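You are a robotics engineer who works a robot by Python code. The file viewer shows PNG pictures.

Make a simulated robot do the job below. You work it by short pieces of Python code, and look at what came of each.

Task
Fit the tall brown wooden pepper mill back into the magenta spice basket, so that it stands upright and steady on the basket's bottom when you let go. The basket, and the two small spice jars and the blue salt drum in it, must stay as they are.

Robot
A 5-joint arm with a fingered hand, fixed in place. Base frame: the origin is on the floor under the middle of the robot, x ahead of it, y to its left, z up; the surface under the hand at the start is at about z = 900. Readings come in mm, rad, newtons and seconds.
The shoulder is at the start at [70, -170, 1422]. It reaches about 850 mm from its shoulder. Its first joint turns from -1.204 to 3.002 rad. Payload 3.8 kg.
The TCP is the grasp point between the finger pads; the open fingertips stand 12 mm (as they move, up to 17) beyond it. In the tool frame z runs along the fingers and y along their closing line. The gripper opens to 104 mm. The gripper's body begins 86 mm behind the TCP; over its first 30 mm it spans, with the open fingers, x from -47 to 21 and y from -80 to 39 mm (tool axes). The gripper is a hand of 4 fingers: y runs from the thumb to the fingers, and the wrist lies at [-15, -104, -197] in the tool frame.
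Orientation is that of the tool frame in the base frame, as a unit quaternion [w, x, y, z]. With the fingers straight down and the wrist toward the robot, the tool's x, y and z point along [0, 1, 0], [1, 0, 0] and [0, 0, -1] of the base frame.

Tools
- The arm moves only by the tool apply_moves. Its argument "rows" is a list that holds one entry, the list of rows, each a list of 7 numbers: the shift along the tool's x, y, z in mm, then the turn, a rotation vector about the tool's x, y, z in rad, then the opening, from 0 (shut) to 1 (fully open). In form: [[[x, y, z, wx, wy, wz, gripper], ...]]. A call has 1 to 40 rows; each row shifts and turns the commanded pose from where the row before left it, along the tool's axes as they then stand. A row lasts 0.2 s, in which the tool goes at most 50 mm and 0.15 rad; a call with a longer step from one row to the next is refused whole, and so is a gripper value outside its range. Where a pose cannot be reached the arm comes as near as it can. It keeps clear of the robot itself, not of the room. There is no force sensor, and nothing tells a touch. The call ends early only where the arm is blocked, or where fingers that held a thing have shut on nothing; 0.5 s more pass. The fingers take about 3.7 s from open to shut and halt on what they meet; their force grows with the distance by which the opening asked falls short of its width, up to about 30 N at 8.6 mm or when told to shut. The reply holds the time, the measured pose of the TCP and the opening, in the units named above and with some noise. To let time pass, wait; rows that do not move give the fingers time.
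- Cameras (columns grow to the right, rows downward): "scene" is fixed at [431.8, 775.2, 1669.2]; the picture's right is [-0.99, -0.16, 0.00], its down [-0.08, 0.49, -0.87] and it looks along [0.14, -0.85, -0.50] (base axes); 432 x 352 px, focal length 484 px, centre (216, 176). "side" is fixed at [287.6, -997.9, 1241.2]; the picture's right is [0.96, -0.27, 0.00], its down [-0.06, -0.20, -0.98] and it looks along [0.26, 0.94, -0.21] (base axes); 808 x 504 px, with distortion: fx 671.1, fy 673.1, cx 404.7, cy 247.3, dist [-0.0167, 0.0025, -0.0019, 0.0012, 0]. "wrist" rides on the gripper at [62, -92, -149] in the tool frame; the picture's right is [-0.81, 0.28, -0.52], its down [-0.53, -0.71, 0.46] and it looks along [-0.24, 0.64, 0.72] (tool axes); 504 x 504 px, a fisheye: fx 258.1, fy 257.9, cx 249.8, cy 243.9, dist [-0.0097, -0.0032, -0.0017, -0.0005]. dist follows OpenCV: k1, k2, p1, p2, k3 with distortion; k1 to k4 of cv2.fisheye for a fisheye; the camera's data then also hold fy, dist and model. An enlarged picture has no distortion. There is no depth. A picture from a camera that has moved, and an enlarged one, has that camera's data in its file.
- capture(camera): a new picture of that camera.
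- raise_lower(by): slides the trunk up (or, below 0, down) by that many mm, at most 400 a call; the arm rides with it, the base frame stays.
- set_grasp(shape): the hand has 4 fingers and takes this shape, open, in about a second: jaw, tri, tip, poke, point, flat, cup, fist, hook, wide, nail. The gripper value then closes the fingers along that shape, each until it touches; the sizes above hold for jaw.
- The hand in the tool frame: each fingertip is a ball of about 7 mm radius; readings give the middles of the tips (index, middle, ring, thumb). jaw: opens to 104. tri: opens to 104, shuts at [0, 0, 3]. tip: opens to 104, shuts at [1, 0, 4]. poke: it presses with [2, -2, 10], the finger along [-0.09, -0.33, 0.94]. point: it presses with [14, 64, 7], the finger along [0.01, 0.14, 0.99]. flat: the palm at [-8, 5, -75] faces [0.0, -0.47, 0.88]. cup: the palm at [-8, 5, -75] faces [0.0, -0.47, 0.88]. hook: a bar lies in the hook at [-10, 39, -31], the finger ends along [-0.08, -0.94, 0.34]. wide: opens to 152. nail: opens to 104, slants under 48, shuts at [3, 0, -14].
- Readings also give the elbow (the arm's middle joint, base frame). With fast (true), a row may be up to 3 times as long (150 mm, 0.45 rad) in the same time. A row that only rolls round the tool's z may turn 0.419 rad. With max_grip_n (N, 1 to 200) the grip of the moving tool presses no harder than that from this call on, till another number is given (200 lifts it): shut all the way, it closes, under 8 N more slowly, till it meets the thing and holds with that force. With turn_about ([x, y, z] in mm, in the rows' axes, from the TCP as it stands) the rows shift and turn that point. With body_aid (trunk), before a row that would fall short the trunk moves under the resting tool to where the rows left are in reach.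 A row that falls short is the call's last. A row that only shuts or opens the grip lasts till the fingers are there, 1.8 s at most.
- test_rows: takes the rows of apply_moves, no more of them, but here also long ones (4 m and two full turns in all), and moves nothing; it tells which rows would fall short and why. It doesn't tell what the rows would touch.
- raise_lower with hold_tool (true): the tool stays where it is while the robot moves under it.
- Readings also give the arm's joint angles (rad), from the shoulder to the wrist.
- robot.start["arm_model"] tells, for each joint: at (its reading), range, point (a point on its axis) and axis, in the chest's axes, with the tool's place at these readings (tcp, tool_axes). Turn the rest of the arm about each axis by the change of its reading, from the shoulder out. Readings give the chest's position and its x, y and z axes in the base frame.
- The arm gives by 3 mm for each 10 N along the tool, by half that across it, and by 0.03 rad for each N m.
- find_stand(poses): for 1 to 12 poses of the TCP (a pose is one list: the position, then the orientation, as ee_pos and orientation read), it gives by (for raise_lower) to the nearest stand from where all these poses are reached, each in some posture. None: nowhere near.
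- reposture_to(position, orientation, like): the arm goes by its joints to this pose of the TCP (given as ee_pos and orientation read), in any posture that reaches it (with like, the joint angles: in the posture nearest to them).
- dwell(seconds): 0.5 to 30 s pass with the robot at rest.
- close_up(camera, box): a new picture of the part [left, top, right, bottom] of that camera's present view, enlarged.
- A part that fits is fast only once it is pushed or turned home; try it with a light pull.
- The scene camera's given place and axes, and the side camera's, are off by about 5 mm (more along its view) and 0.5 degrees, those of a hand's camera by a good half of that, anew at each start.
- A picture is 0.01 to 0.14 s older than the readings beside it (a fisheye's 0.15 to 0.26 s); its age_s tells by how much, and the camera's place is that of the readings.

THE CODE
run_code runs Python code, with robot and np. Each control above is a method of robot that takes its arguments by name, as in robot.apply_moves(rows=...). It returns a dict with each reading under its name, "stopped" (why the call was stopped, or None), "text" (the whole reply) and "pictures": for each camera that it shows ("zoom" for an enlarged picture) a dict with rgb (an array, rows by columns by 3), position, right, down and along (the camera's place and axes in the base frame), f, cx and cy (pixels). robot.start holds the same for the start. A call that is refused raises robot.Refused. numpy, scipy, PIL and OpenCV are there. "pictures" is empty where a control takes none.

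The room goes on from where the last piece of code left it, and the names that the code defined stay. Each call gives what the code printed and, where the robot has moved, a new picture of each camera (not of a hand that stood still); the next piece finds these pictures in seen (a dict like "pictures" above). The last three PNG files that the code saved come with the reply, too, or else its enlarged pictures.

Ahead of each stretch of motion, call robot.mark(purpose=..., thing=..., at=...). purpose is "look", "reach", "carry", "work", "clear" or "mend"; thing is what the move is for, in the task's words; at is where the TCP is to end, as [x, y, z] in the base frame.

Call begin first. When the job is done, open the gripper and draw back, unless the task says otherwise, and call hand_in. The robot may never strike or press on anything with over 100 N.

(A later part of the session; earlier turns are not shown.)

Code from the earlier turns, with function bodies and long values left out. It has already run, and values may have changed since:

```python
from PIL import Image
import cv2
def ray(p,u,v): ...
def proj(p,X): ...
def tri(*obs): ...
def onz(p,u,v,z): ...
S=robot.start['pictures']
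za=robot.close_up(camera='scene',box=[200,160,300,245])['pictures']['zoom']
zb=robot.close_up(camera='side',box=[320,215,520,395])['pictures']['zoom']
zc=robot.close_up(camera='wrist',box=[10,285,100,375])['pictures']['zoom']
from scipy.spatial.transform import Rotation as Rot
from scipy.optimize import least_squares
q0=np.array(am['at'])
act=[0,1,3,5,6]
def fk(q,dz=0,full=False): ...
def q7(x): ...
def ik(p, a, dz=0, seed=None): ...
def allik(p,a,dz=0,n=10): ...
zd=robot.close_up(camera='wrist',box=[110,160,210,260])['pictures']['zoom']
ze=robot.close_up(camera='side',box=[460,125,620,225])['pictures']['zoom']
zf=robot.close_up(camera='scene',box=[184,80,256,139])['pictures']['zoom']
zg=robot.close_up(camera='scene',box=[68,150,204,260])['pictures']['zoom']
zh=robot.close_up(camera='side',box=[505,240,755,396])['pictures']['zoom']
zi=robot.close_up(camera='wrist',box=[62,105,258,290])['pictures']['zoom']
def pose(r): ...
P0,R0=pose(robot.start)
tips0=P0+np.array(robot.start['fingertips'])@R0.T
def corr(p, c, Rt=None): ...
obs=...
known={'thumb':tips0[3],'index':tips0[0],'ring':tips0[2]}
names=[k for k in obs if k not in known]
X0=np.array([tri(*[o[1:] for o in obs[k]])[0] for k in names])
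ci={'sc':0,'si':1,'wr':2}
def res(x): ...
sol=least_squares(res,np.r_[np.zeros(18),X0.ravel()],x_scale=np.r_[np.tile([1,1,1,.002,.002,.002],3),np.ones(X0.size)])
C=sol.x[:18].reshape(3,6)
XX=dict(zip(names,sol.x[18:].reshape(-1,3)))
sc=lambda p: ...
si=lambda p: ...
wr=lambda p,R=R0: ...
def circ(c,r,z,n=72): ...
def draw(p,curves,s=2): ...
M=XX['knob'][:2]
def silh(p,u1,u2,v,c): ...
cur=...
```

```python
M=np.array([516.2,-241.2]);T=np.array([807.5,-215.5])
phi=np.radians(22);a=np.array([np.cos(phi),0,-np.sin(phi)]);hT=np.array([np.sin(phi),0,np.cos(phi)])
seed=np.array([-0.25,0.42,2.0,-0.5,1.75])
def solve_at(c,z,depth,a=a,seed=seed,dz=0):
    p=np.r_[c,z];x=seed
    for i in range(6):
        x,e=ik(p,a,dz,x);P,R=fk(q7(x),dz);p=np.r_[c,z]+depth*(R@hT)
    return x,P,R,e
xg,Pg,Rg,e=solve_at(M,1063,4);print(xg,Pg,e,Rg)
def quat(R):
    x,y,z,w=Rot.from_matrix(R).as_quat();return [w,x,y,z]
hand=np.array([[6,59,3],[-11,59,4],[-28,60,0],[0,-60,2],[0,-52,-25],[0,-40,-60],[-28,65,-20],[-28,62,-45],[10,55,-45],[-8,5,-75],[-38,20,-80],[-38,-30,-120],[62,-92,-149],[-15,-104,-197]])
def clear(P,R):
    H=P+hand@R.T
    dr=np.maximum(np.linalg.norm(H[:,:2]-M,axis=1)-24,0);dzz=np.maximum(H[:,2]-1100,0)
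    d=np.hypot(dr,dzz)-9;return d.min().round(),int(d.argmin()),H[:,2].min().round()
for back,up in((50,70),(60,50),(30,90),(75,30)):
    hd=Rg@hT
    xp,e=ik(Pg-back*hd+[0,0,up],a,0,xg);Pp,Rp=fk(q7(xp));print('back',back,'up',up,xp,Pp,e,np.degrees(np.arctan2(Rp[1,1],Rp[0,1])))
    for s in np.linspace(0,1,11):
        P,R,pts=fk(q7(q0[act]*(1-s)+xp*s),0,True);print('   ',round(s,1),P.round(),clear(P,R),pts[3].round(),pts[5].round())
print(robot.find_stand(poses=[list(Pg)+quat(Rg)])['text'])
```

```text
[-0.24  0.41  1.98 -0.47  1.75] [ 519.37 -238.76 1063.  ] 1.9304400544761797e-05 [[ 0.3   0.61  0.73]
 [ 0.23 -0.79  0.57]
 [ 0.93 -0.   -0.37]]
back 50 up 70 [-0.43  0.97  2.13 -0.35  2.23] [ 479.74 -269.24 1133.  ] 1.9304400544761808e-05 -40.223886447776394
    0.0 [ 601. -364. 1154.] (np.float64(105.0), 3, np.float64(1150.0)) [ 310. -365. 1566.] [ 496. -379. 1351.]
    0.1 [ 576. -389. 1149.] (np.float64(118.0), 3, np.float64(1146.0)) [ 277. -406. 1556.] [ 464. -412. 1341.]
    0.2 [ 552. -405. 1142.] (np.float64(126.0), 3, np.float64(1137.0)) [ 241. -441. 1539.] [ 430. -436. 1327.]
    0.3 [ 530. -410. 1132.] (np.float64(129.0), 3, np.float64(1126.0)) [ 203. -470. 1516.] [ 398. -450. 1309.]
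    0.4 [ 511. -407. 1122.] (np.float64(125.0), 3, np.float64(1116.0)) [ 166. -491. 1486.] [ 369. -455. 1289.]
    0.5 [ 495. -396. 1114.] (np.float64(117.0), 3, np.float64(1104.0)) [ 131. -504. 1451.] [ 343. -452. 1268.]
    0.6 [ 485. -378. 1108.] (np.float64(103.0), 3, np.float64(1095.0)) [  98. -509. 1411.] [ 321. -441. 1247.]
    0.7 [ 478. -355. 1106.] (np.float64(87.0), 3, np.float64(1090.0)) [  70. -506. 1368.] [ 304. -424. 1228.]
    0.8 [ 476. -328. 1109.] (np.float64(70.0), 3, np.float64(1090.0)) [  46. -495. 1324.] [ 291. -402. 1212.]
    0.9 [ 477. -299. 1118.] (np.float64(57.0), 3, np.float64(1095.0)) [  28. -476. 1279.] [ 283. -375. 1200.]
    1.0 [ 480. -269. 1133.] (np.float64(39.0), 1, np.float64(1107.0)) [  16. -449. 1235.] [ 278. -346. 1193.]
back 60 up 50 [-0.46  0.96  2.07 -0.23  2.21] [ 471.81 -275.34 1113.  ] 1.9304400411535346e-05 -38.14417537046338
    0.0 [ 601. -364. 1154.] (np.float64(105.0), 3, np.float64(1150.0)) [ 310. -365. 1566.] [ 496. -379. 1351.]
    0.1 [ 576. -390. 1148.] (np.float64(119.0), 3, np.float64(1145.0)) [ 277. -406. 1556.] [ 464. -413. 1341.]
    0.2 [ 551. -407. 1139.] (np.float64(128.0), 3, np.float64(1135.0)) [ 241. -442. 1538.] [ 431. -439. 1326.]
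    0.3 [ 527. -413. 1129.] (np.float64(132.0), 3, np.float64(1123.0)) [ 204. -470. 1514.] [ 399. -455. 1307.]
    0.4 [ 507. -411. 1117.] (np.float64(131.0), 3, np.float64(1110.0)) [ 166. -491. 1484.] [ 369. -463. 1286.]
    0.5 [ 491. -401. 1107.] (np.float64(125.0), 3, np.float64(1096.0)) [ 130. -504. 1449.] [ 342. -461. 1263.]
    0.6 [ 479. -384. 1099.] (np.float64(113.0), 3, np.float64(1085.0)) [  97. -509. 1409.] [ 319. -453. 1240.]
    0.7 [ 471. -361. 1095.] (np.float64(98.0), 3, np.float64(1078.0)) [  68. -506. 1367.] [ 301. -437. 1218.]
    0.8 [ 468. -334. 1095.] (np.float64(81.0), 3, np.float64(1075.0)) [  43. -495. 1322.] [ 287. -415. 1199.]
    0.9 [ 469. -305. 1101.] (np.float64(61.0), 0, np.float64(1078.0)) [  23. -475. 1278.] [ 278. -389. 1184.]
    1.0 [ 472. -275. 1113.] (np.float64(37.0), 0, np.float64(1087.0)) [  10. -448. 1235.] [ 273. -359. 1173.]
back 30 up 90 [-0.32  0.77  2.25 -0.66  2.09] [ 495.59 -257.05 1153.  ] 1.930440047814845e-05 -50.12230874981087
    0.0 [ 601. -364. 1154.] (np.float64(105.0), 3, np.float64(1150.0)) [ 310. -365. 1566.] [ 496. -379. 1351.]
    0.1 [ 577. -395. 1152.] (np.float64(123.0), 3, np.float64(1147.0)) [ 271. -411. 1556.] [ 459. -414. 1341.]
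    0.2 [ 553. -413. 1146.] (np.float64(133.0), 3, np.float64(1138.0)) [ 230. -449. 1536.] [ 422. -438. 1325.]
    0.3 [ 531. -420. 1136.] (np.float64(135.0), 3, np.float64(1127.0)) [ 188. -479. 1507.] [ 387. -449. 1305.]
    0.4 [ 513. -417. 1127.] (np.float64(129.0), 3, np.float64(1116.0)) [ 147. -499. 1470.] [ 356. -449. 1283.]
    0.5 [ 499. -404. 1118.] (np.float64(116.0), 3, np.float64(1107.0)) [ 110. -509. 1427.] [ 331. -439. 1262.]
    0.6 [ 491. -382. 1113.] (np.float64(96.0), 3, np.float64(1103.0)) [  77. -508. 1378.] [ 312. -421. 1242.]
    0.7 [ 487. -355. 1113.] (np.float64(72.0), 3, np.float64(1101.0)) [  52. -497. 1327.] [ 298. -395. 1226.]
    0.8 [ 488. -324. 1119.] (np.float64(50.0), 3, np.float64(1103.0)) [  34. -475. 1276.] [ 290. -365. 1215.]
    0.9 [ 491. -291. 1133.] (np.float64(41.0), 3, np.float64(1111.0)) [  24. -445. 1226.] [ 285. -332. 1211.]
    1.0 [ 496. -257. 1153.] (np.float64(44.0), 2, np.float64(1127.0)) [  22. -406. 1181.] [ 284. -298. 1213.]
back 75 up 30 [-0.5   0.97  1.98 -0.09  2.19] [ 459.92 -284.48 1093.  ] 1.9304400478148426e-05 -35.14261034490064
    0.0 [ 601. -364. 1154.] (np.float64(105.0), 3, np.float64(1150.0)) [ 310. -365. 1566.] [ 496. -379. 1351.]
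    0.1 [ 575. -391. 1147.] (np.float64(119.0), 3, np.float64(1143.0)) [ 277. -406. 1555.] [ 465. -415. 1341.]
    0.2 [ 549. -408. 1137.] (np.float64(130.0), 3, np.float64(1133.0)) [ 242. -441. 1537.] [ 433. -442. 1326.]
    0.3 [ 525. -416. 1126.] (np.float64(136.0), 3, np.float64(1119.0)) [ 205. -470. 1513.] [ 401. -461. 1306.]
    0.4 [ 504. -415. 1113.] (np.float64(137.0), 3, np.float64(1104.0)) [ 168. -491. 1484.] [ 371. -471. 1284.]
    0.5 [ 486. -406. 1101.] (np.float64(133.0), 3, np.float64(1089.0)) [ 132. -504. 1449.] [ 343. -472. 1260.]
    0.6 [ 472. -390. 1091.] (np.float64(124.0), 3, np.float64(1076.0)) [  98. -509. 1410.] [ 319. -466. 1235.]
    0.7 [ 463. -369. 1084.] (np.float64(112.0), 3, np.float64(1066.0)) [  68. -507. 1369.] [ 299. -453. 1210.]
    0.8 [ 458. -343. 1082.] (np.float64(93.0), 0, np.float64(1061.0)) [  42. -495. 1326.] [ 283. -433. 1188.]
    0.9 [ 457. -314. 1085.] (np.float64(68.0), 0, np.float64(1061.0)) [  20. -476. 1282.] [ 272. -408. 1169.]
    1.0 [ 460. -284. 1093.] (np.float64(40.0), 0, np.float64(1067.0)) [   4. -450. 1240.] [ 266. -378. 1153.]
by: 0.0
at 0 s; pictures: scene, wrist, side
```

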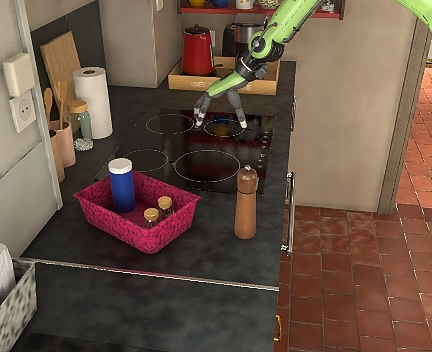

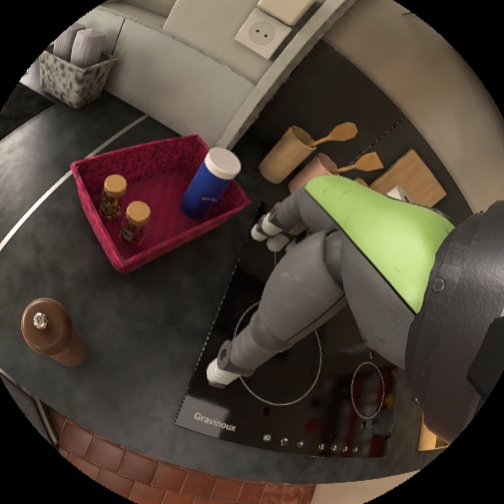

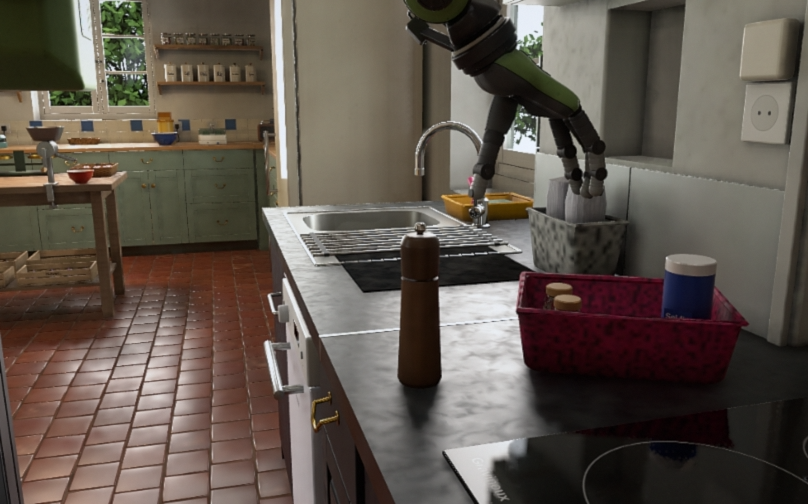

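```python
def rows_for(P,R,poses,g):
    rows=[];gs=np.broadcast_to(g,len(poses))
    for (P2,R2),gg in zip(poses,gs):
        rows.append([float(v) for v in np.r_[R.T@(P2-P),Rot.from_matrix(R.T@R2).as_rotvec(),gg]]);P,R=P2,R2
    return rows
def orth(R): return Rot.from_matrix(R).as_matrix()
def ease(n):
    s=np.linspace(0,1,n+1)[1:];return 0.35*s+0.65*(s*s*(3-2*s))
hd=Rg@hT
xp,e=ik(Pg-62*hd+[0,0,25],a,0,xg);Pp,Rp=fk(q7(xp));print(xp,Pp)
path=[]
for s in ease(22):
    P,R=fk(q7(q0[act]*(1-s)+xp*s));path.append((P,orth(R)))
print([clear(*p)[0] for p in path])
rows1=rows_for(P0,R0,path,1.0)
print(np.array(rows1))
path2=[]
for s in ease(6):
    x,e=ik(Pp*(1-s)+Pg*s,a,0,xg);P,R=fk(q7(x));path2.append((P,orth(R)))
print([clear(*p)[0] for p in path2])
print(robot.test_rows(rows=[rows_for(P0,R0,path+path2,1.0)])['text'])
```

```text
[-0.45  0.84  2.03 -0.25  2.11] [ 470.22 -276.56 1088.  ]
[np.float64(109.0), np.float64(114.0), np.float64(119.0), np.float64(126.0), np.float64(131.0), np.float64(136.0), np.float64(140.0), np.float64(143.0), np.float64(143.0), np.float64(141.0), np.float64(137.0), np.float64(130.0), np.float64(121.0), np.float64(111.0), np.float64(101.0), np.float64(90.0), np.float64(80.0), np.float64(72.0), np.float64(62.0), np.float64(52.0), np.float64(44.0), np.float64(38.0)]
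[[ -8.52  -4.1   -0.07  -0.01   0.02   0.02   1.  ]
 [ -8.95  -6.83   1.26  -0.01   0.02   0.02   1.  ]
 [-10.29  -8.42   1.75  -0.01   0.03   0.03   1.  ]
 [-10.93  -9.76   2.32  -0.01   0.04   0.03   1.  ]
 [-10.88 -10.84   2.97  -0.01   0.04   0.04   1.  ]
 [-10.19 -11.66   3.68  -0.02   0.05   0.04   1.  ]
 [ -8.93 -12.23   4.45  -0.02   0.05   0.04   1.  ]
 [ -7.23 -12.55   5.27  -0.02   0.06   0.04   1.  ]
 [ -5.19 -12.66   6.11  -0.02   0.06   0.04   1.  ]
 [ -2.95 -12.57   6.94  -0.02   0.07   0.04   1.  ]
 [ -0.64 -12.31   7.72  -0.02   0.07   0.04   1.  ]
 [  1.61 -11.92   8.41  -0.02   0.07   0.04   1.  ]
 [  3.68 -11.41   8.99  -0.02   0.07   0.03   1.  ]
 [  5.47 -10.82   9.4   -0.02   0.07   0.03   1.  ]
 [  6.9  -10.15   9.62  -0.02   0.07   0.03   1.  ]
 [  7.92  -9.41   9.63  -0.02   0.07   0.03   1.  ]
 [  8.49  -8.61   9.39  -0.02   0.06   0.02   1.  ]
 [  8.59  -7.73   8.9   -0.02   0.06   0.02   1.  ]
 [  8.24  -6.78   8.16  -0.01   0.05   0.02   1.  ]
 [  7.45  -5.75   7.15  -0.01   0.04   0.02   1.  ]
 [  6.25  -4.61   5.89  -0.01   0.04   0.01   1.  ]
 [  4.7   -3.37   4.38  -0.01   0.03   0.01   1.  ]]
[np.float64(36.0), np.float64(32.0), np.float64(29.0), np.float64(26.0), np.float64(25.0), np.float64(22.0)]
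every row is in reach
fingertips at the last pose, as now bent (base frame): [[559.0, -283.0, 1068.0], [556.0, -287.0, 1052.0], [548.0, -293.0, 1037.0], [485.0, -192.0, 1063.0]]
at 0 s; pictures: scene, wrist, side
```

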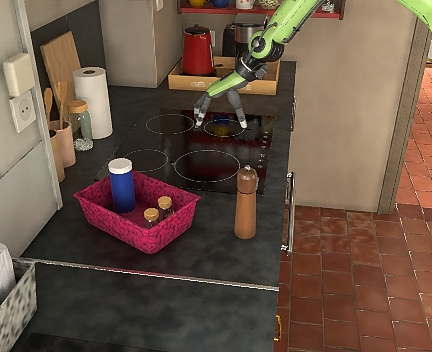

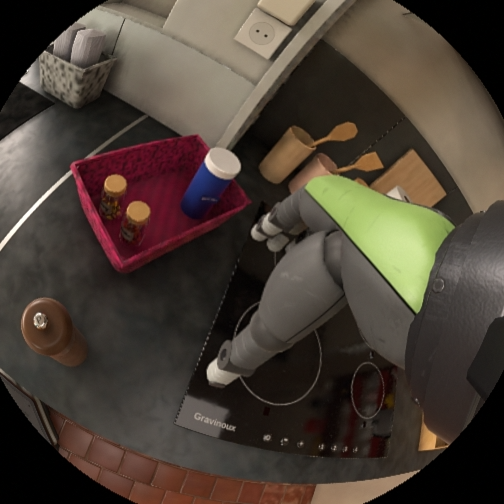

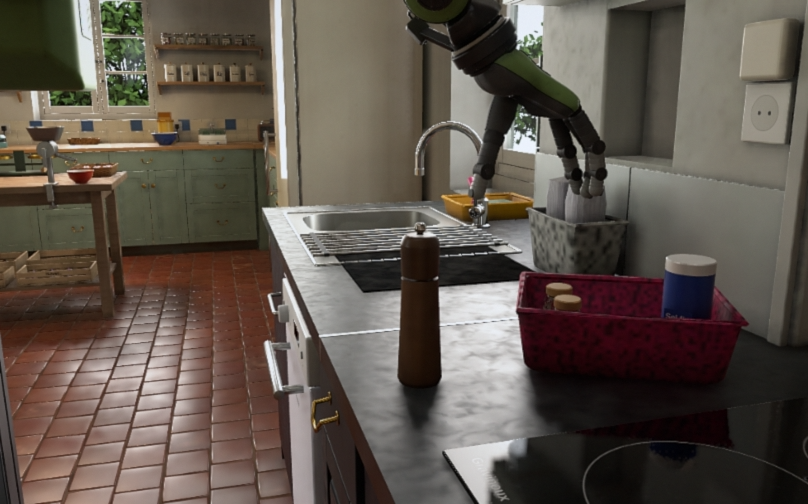

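```python
cmd=[P0.copy(),R0.copy()]
def go(poses,g,**kw):
    global last
    rows=rows_for(cmd[0],cmd[1],poses,g)
    last=robot.apply_moves(rows=[rows],**kw)
    cmd[0],cmd[1]=poses[-1]
    print(last['text']);P,R=pose(last)
    print('err',P-cmd[0],np.degrees(Rot.from_matrix(R@cmd[1].T).as_rotvec()))
    return last
robot.mark(purpose='reach',thing='pepper mill',at=[float(v) for v in Pg])
r=go(path,1.0)
```

```text
time_s: 4.8
ee_pos: [472.0, -277.5, 1089.6]
orientation: [-0.23, 0.756, 0.34, 0.51]
opening: 103.8
shape: jaw
fingertips: [[5.8, 57.5, 2.9], [-11.4, 58.6, 3.6], [-28.3, 59.2, 0.6], [0.4, -58.3, 2.1]]
joint angles: [-0.447, 0.838, 0.0, 2.026, 0.0, -0.246, 2.112]
elbow: [-0.2, -421.1, 1205.2]
joints allow a turn about the tool's z of: [0.0, 0.0]
trunk travel left (down, up): [-874.0, 66.0]
chest position: [-0.3, 0.1, 1422.4]
chest axes: [[1.0, 0.0, 0.0], [0.0, 1.0, 0.0001], [0.0, -0.0001, 1.0]]
err [ 1.78 -0.94  1.6 ] [ 0.06  0.02 -0.04]
at 5 s; pictures: scene, wrist, side
```

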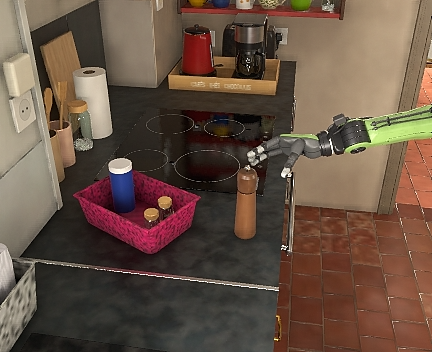

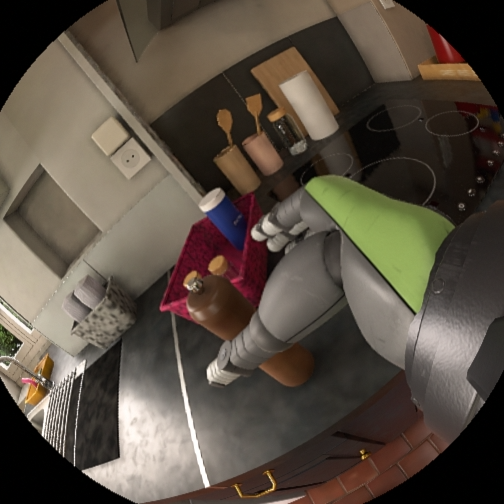

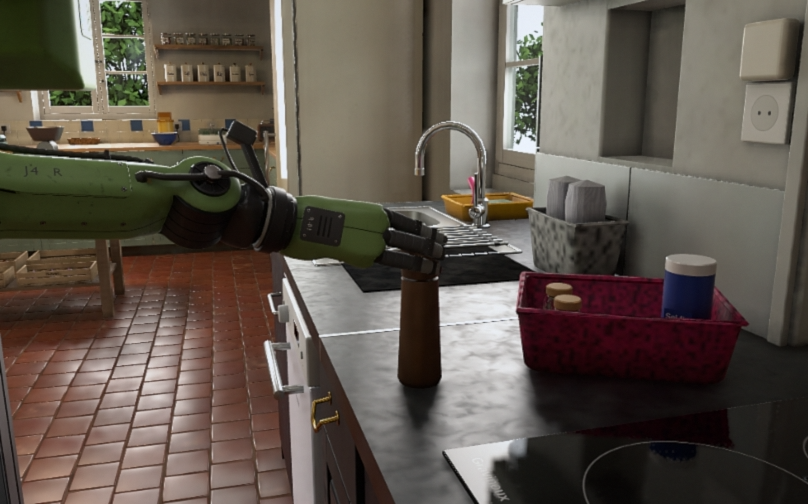

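```python
P1,R1=pose(last)
rr=robot.close_up(camera='wrist',box=[165,245,335,405]);zj=rr['pictures']['zoom'];print(rr['text'])
cur=[circ(M,28,904),circ(M,23.5,1074),circ(M,22.5,1032),circ(M,5,1099.3)]
Image.fromarray(draw(wr(zj,R1),cur)).save('a.png')
Ps=[]
for i in range(5):
    rr=robot.capture(camera='wrist');Ps.append(rr.get('ee_pos'))
print(Ps)
print(fk(np.array(last['joint angles'])))
```

```text
2.43 times; it has an f, cx and cy of its own
[None, None, None, None, None]
(array([ 471.88, -278.04, 1088.99]), array([[ 0.25,  0.75,  0.62],
       [ 0.28, -0.66,  0.69],
       [ 0.93,  0.  , -0.37]]))
at 5 s; pictures: a.png
```

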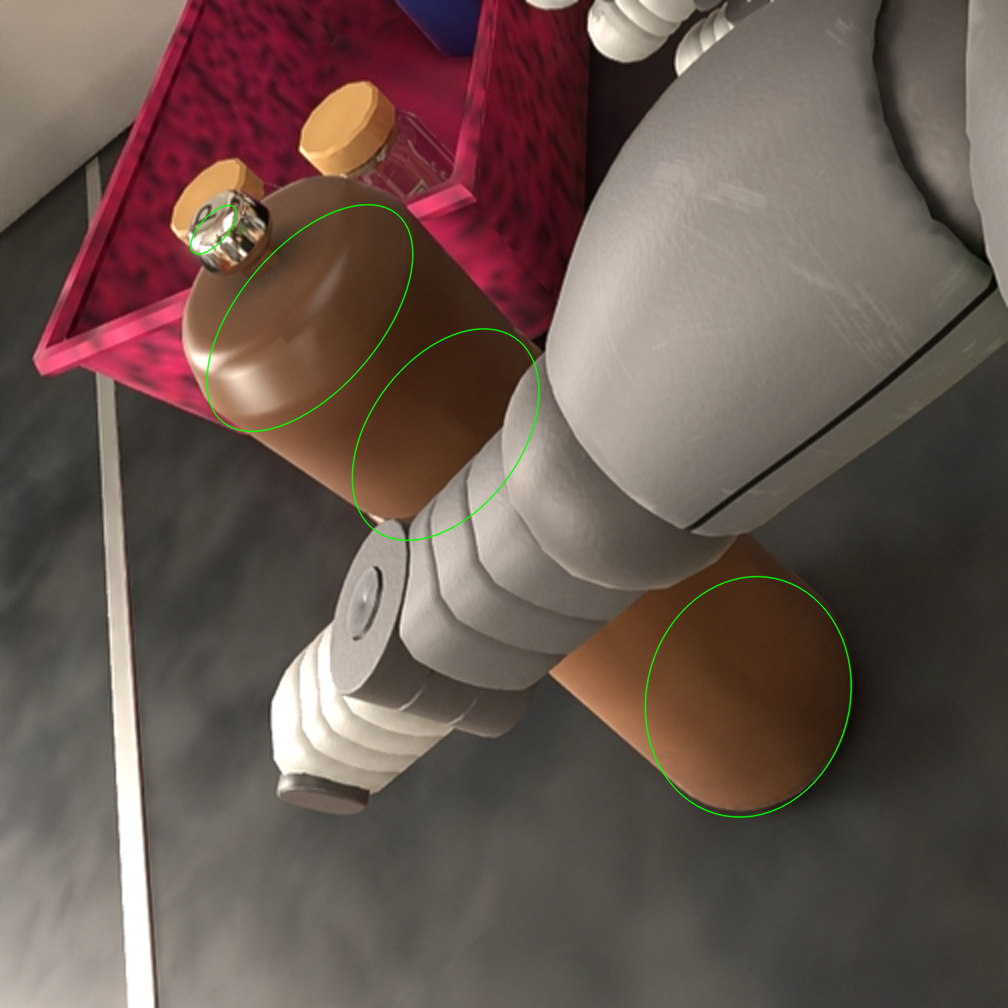

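```python
cmd[0]=0.75*P1+0.25*cmd[0]
path2=[]
for s in ease(7):
    x,e=ik(cmd[0]*(1-s)+Pg*s,a,0,xg);P,R=fk(q7(x));path2.append((P,orth(R)))
r=go(path2,np.linspace(0.95,0.65,7))
P2,R2=pose(r)
zk=robot.close_up(camera='wrist',box=[140,200,320,380])['pictures']['zoom']
zl=robot.close_up(camera='scene',box=[210,150,320,240])['pictures']['zoom']
tips=P2+np.array(r['fingertips'])@R2.T
print(tips,np.linalg.norm(tips[:,:2]-M,axis=1))
Image.fromarray(draw(wr(zk,R2),cur)).save('a.png');Image.fromarray(draw(sc(zl),[])).save('b.png')
```

```text
time_s: 6.7
ee_pos: [519.4, -237.8, 1062.3]
orientation: [-0.18, 0.785, 0.265, 0.529]
opening: 69.6
shape: jaw
fingertips: [[5.5, 39.4, 4.2], [-11.1, 41.3, 4.9], [-27.5, 41.6, -0.3], [-0.1, -39.3, 2.4]]
joint angles: [-0.244, 0.403, 0.0, 1.976, 0.0, -0.471, 1.744]
elbow: [22.1, -301.5, 1114.8]
joints allow a turn about the tool's z of: [0.0, 0.0]
trunk travel left (down, up): [-874.0, 66.0]
chest position: [-0.2, 0.1, 1422.4]
chest axes: [[1.0, 0.0, 0.0], [0.0, 1.0, 0.0002], [0.0, -0.0002, 1.0]]
err [ 0.03  0.96 -0.7 ] [ 0.1   0.08 -0.17]
[[ 548.06 -265.49 1065.74]
 [ 544.77 -270.36 1050.08]
 [ 536.22 -277.23 1036.82]
 [ 497.27 -205.25 1061.4 ]] [40.07 40.82 41.22 40.63]
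at 7 s; pictures: scene, wrist, side, a.png, b.png
```

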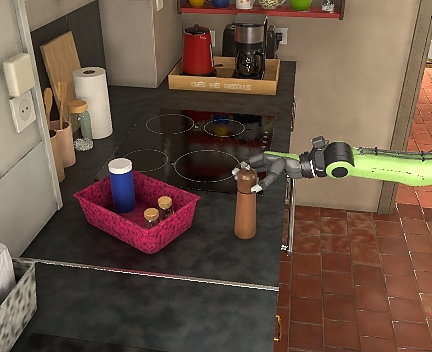

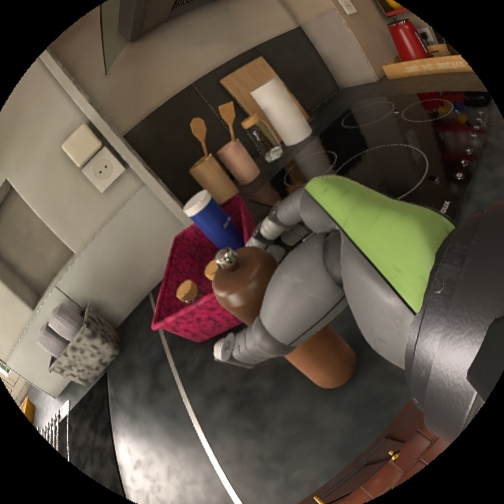

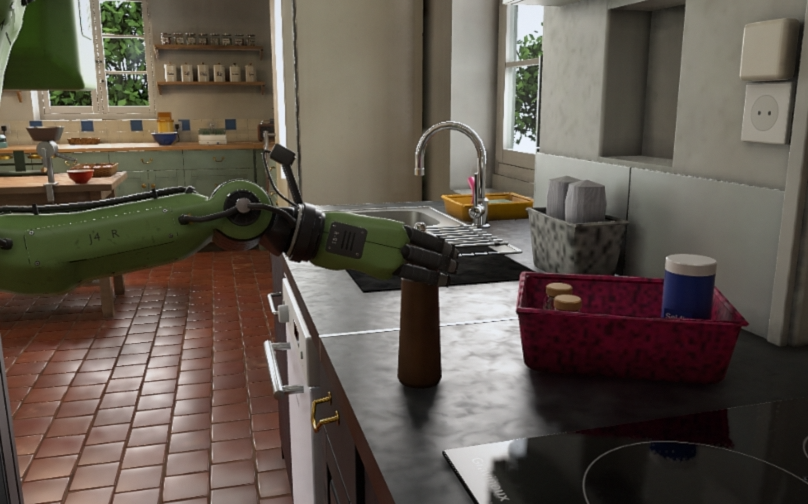

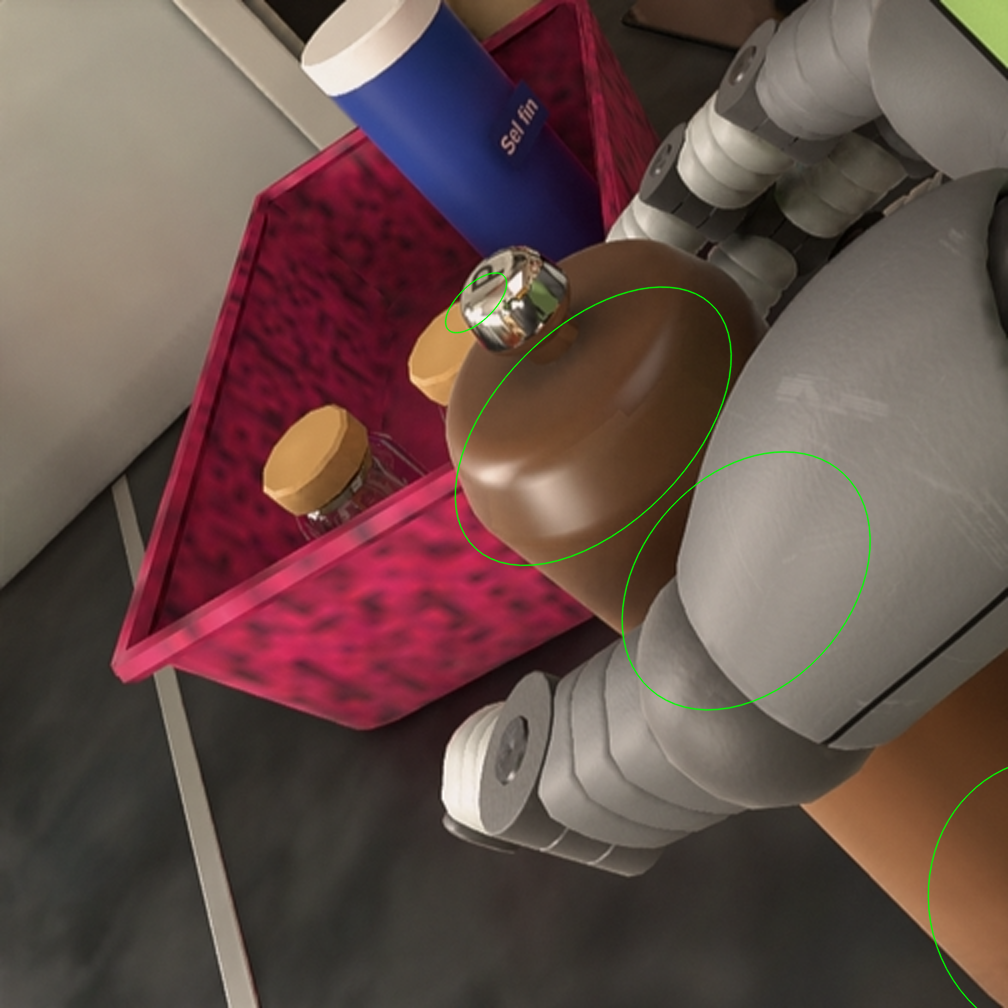

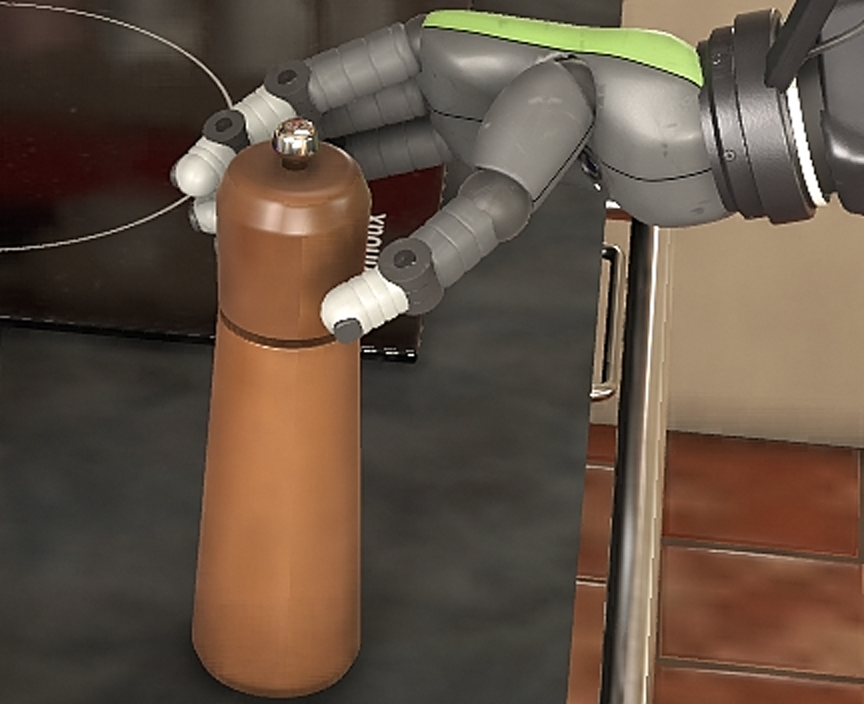

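```python
r=go([(cmd[0].copy(),cmd[1].copy())],0.0,max_grip_n=15)
P3,R3=pose(r)
tips=P3+np.array(r['fingertips'])@R3.T
print(tips,np.linalg.norm(tips[:,:2]-M,axis=1))
zl=robot.close_up(camera='scene',box=[210,150,320,240])['pictures']['zoom']
zm=robot.close_up(camera='side',box=[320,215,520,395])['pictures']['zoom']
Image.fromarray(draw(si(zm),cur)).save('a.png');Image.fromarray(draw(sc(zl),cur)).save('b.png')
```

```text
time_s: 8.8
ee_pos: [519.3, -238.2, 1062.0]
orientation: [-0.181, 0.785, 0.267, 0.53]
opening: 37.6
shape: jaw
fingertips: [[6.5, 22.6, 4.4], [-11.4, 26.3, 4.0], [-28.3, 25.9, -0.3], [0.9, -27.8, 2.9]]
joint angles: [-0.244, 0.403, 0.0, 1.976, 0.0, -0.469, 1.744]
elbow: [22.3, -298.8, 1112.1]
joints allow a turn about the tool's z of: [0.0, 0.0]
trunk travel left (down, up): [-874.0, 66.0]
chest position: [-0.1, -0.2, 1422.4]
chest axes: [[1.0, 0.0, -0.0001], [0.0, 1.0, 0.0003], [0.0001, -0.0003, 1.0]]
err [-0.07  0.56 -1.  ] [ 0.1  -0.02  0.05]
[[ 538.25 -252.13 1066.36]
 [ 534.91 -259.36 1049.9 ]
 [ 526.5  -265.31 1035.83]
 [ 504.73 -214.33 1061.78]] [24.61 26.07 26.22 29.21]
at 9 s; pictures: scene, wrist, side, a.png, b.png
```

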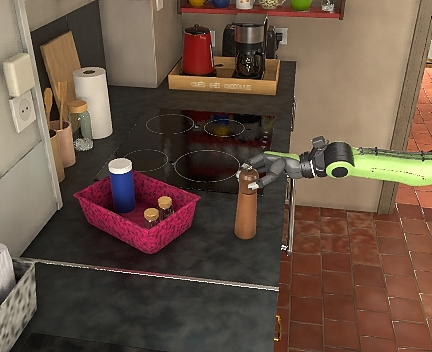

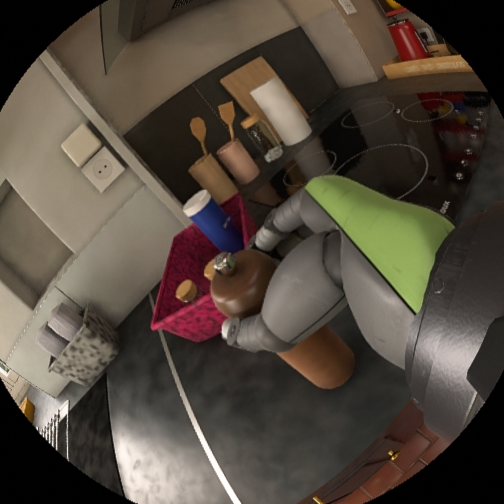

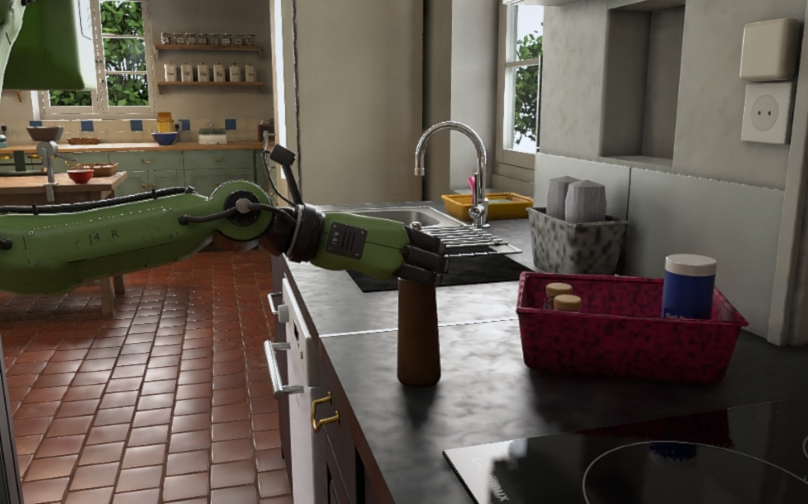

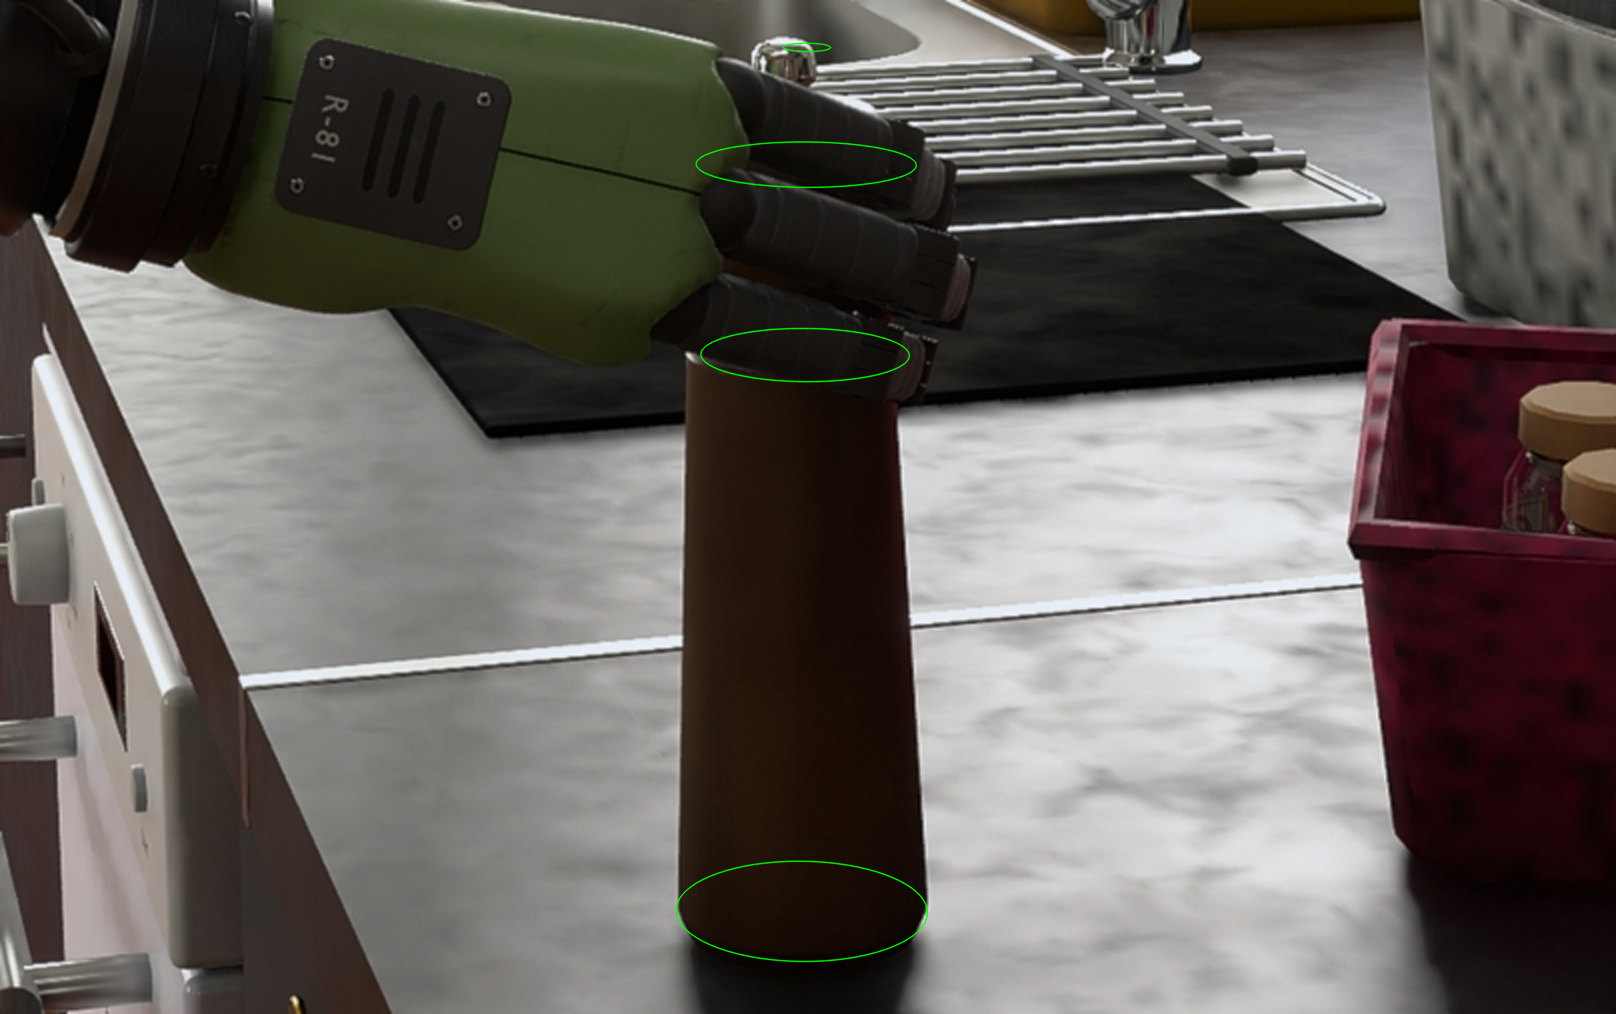

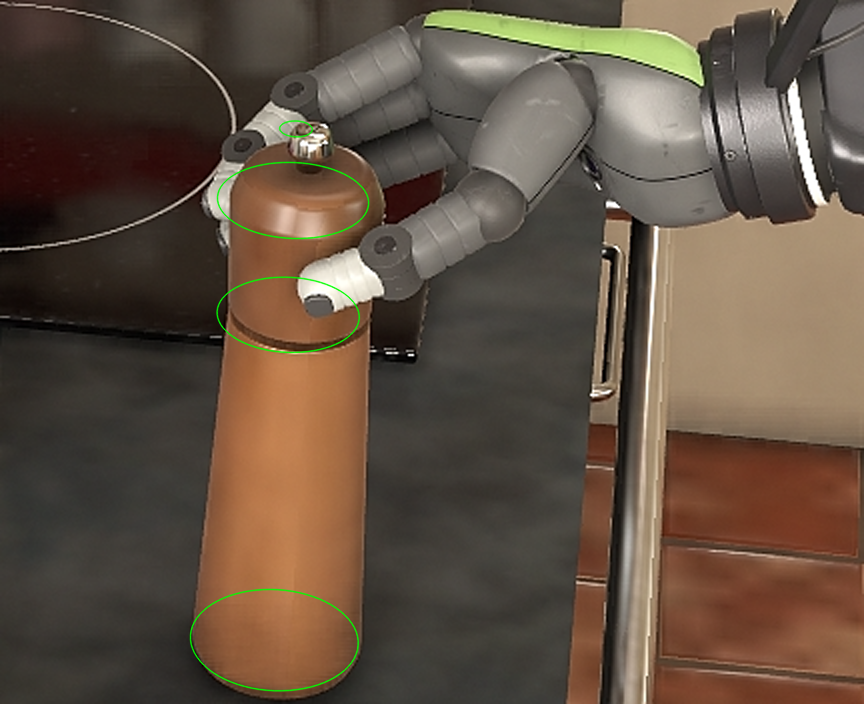

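```python
def line(pts,a,seed,dz=0):
    out=[];x=seed
    aa=np.broadcast_to(a,(len(pts),3))
    for p,ai in zip(pts,aa):
        x,e=ik(np.array(p,float),ai/np.linalg.norm(ai),dz,x);assert e<0.5,(p,e);P,R=fk(q7(x),dz);out.append((P,orth(R)))
    return out,x
def bez(ctrl,ss):
    out=[]
    for s in ss:
        c=np.array(ctrl,float)
        while len(c)>1:c=c[:-1]*(1-s)+c[1:]*s
        out.append(c[0])
    return out
xt,Pt,Rt_,e=solve_at(T,1068,7,seed=np.array([.77,.11,.7,-.2,1.4]));print(xt,Pt)
pts=bez([Pg,Pg+[0,0,35],Pg+[0,0,100],[560,-233,1185]],ease(11))
pl,x=line(pts,a,xg)
robot.mark(purpose='carry',thing='pepper mill',at=[float(v) for v in Pt])
r=go(pl,0.0)
P4,R4=pose(r)
zl=robot.close_up(camera='scene',box=[175,115,290,209])['pictures']['zoom']
zm=robot.close_up(camera='side',box=[310,105,610,295])['pictures']['zoom']
zk=robot.close_up(camera='wrist',box=[190,225,370,405])['pictures']['zoom']
```

```text
[ 0.75  0.1   0.67 -0.16  1.41] [ 813.32 -211.61 1068.  ]
time_s: 9.9
ee_pos: [519.6, -238.4, 1095.8]
orientation: [-0.179, 0.786, 0.264, 0.531]
opening: 13.8
shape: jaw
fingertips: [[5.9, 12.2, 3.9], [-11.0, 13.9, 3.7], [-26.9, 20.0, 0.0], [0.3, -12.0, 1.6]]
joint angles: [-0.236, 0.454, 0.0, 2.079, 0.0, -0.581, 1.796]
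elbow: [25.6, -319.7, 1120.4]
joints allow a turn about the tool's z of: [0.0, 0.0]
trunk travel left (down, up): [-875.0, 65.0]
chest position: [-0.3, -0.1, 1422.4]
chest axes: [[1.0, 0.0, 0.0], [0.0, 1.0, 0.0003], [0.0, -0.0003, 1.0]]
stopped in row 4: the held thing left the tool; the commanded pose is now the measured one
err [-40.4  -5.4 -89.2] [ 0.11 -0.05  5.5 ]
at 10 s; pictures: scene, wrist, side, 035_zoom.png, 036_zoom.png, 037_zoom.png
```

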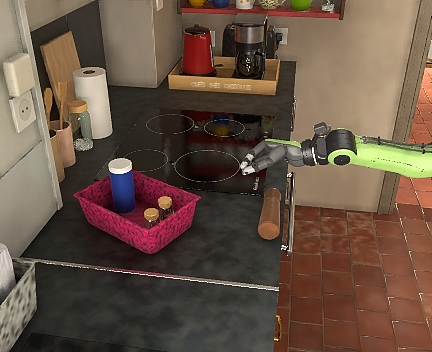

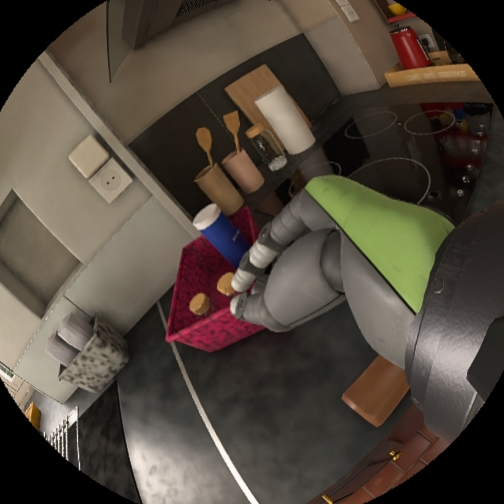

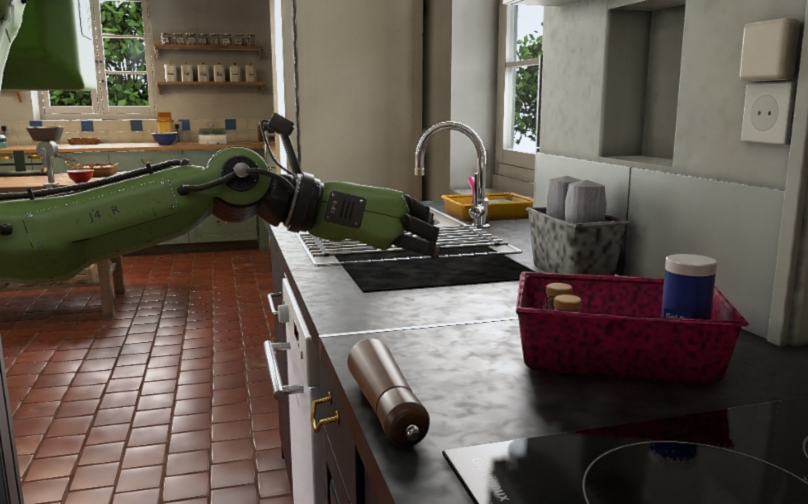

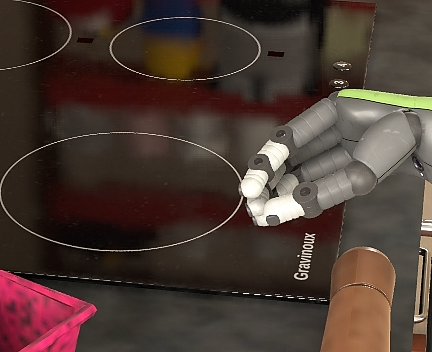

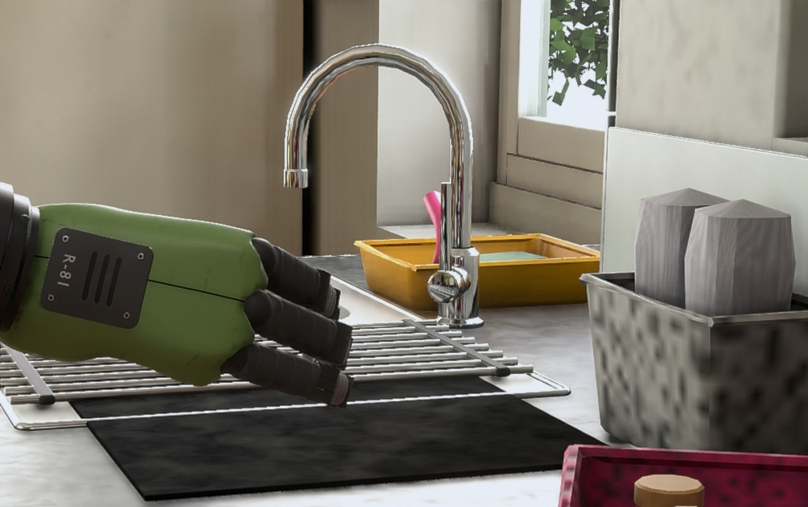

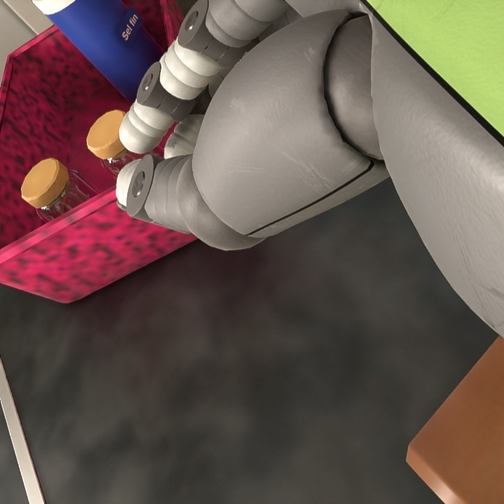

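```python
cmd[0],cmd[1]=pose(last)
s1=robot.capture(camera='side');print(s1['text'])
print(np.abs(s1['pictures']['side']['rgb'][330:450,330:440].astype(int)-seen['side']['rgb'][330:450,330:440]).mean())
zl=robot.close_up(camera='scene',box=[225,175,315,249])['pictures']['zoom']
zm=robot.close_up(camera='side',box=[285,325,495,457])['pictures']['zoom']
zk=robot.close_up(camera='wrist',box=[320,335,440,455])['pictures']['zoom']
```

```text
taken
0.7960353535353535
at 10 s; pictures: 040_zoom.png, 041_zoom.png, 042_zoom.png
```

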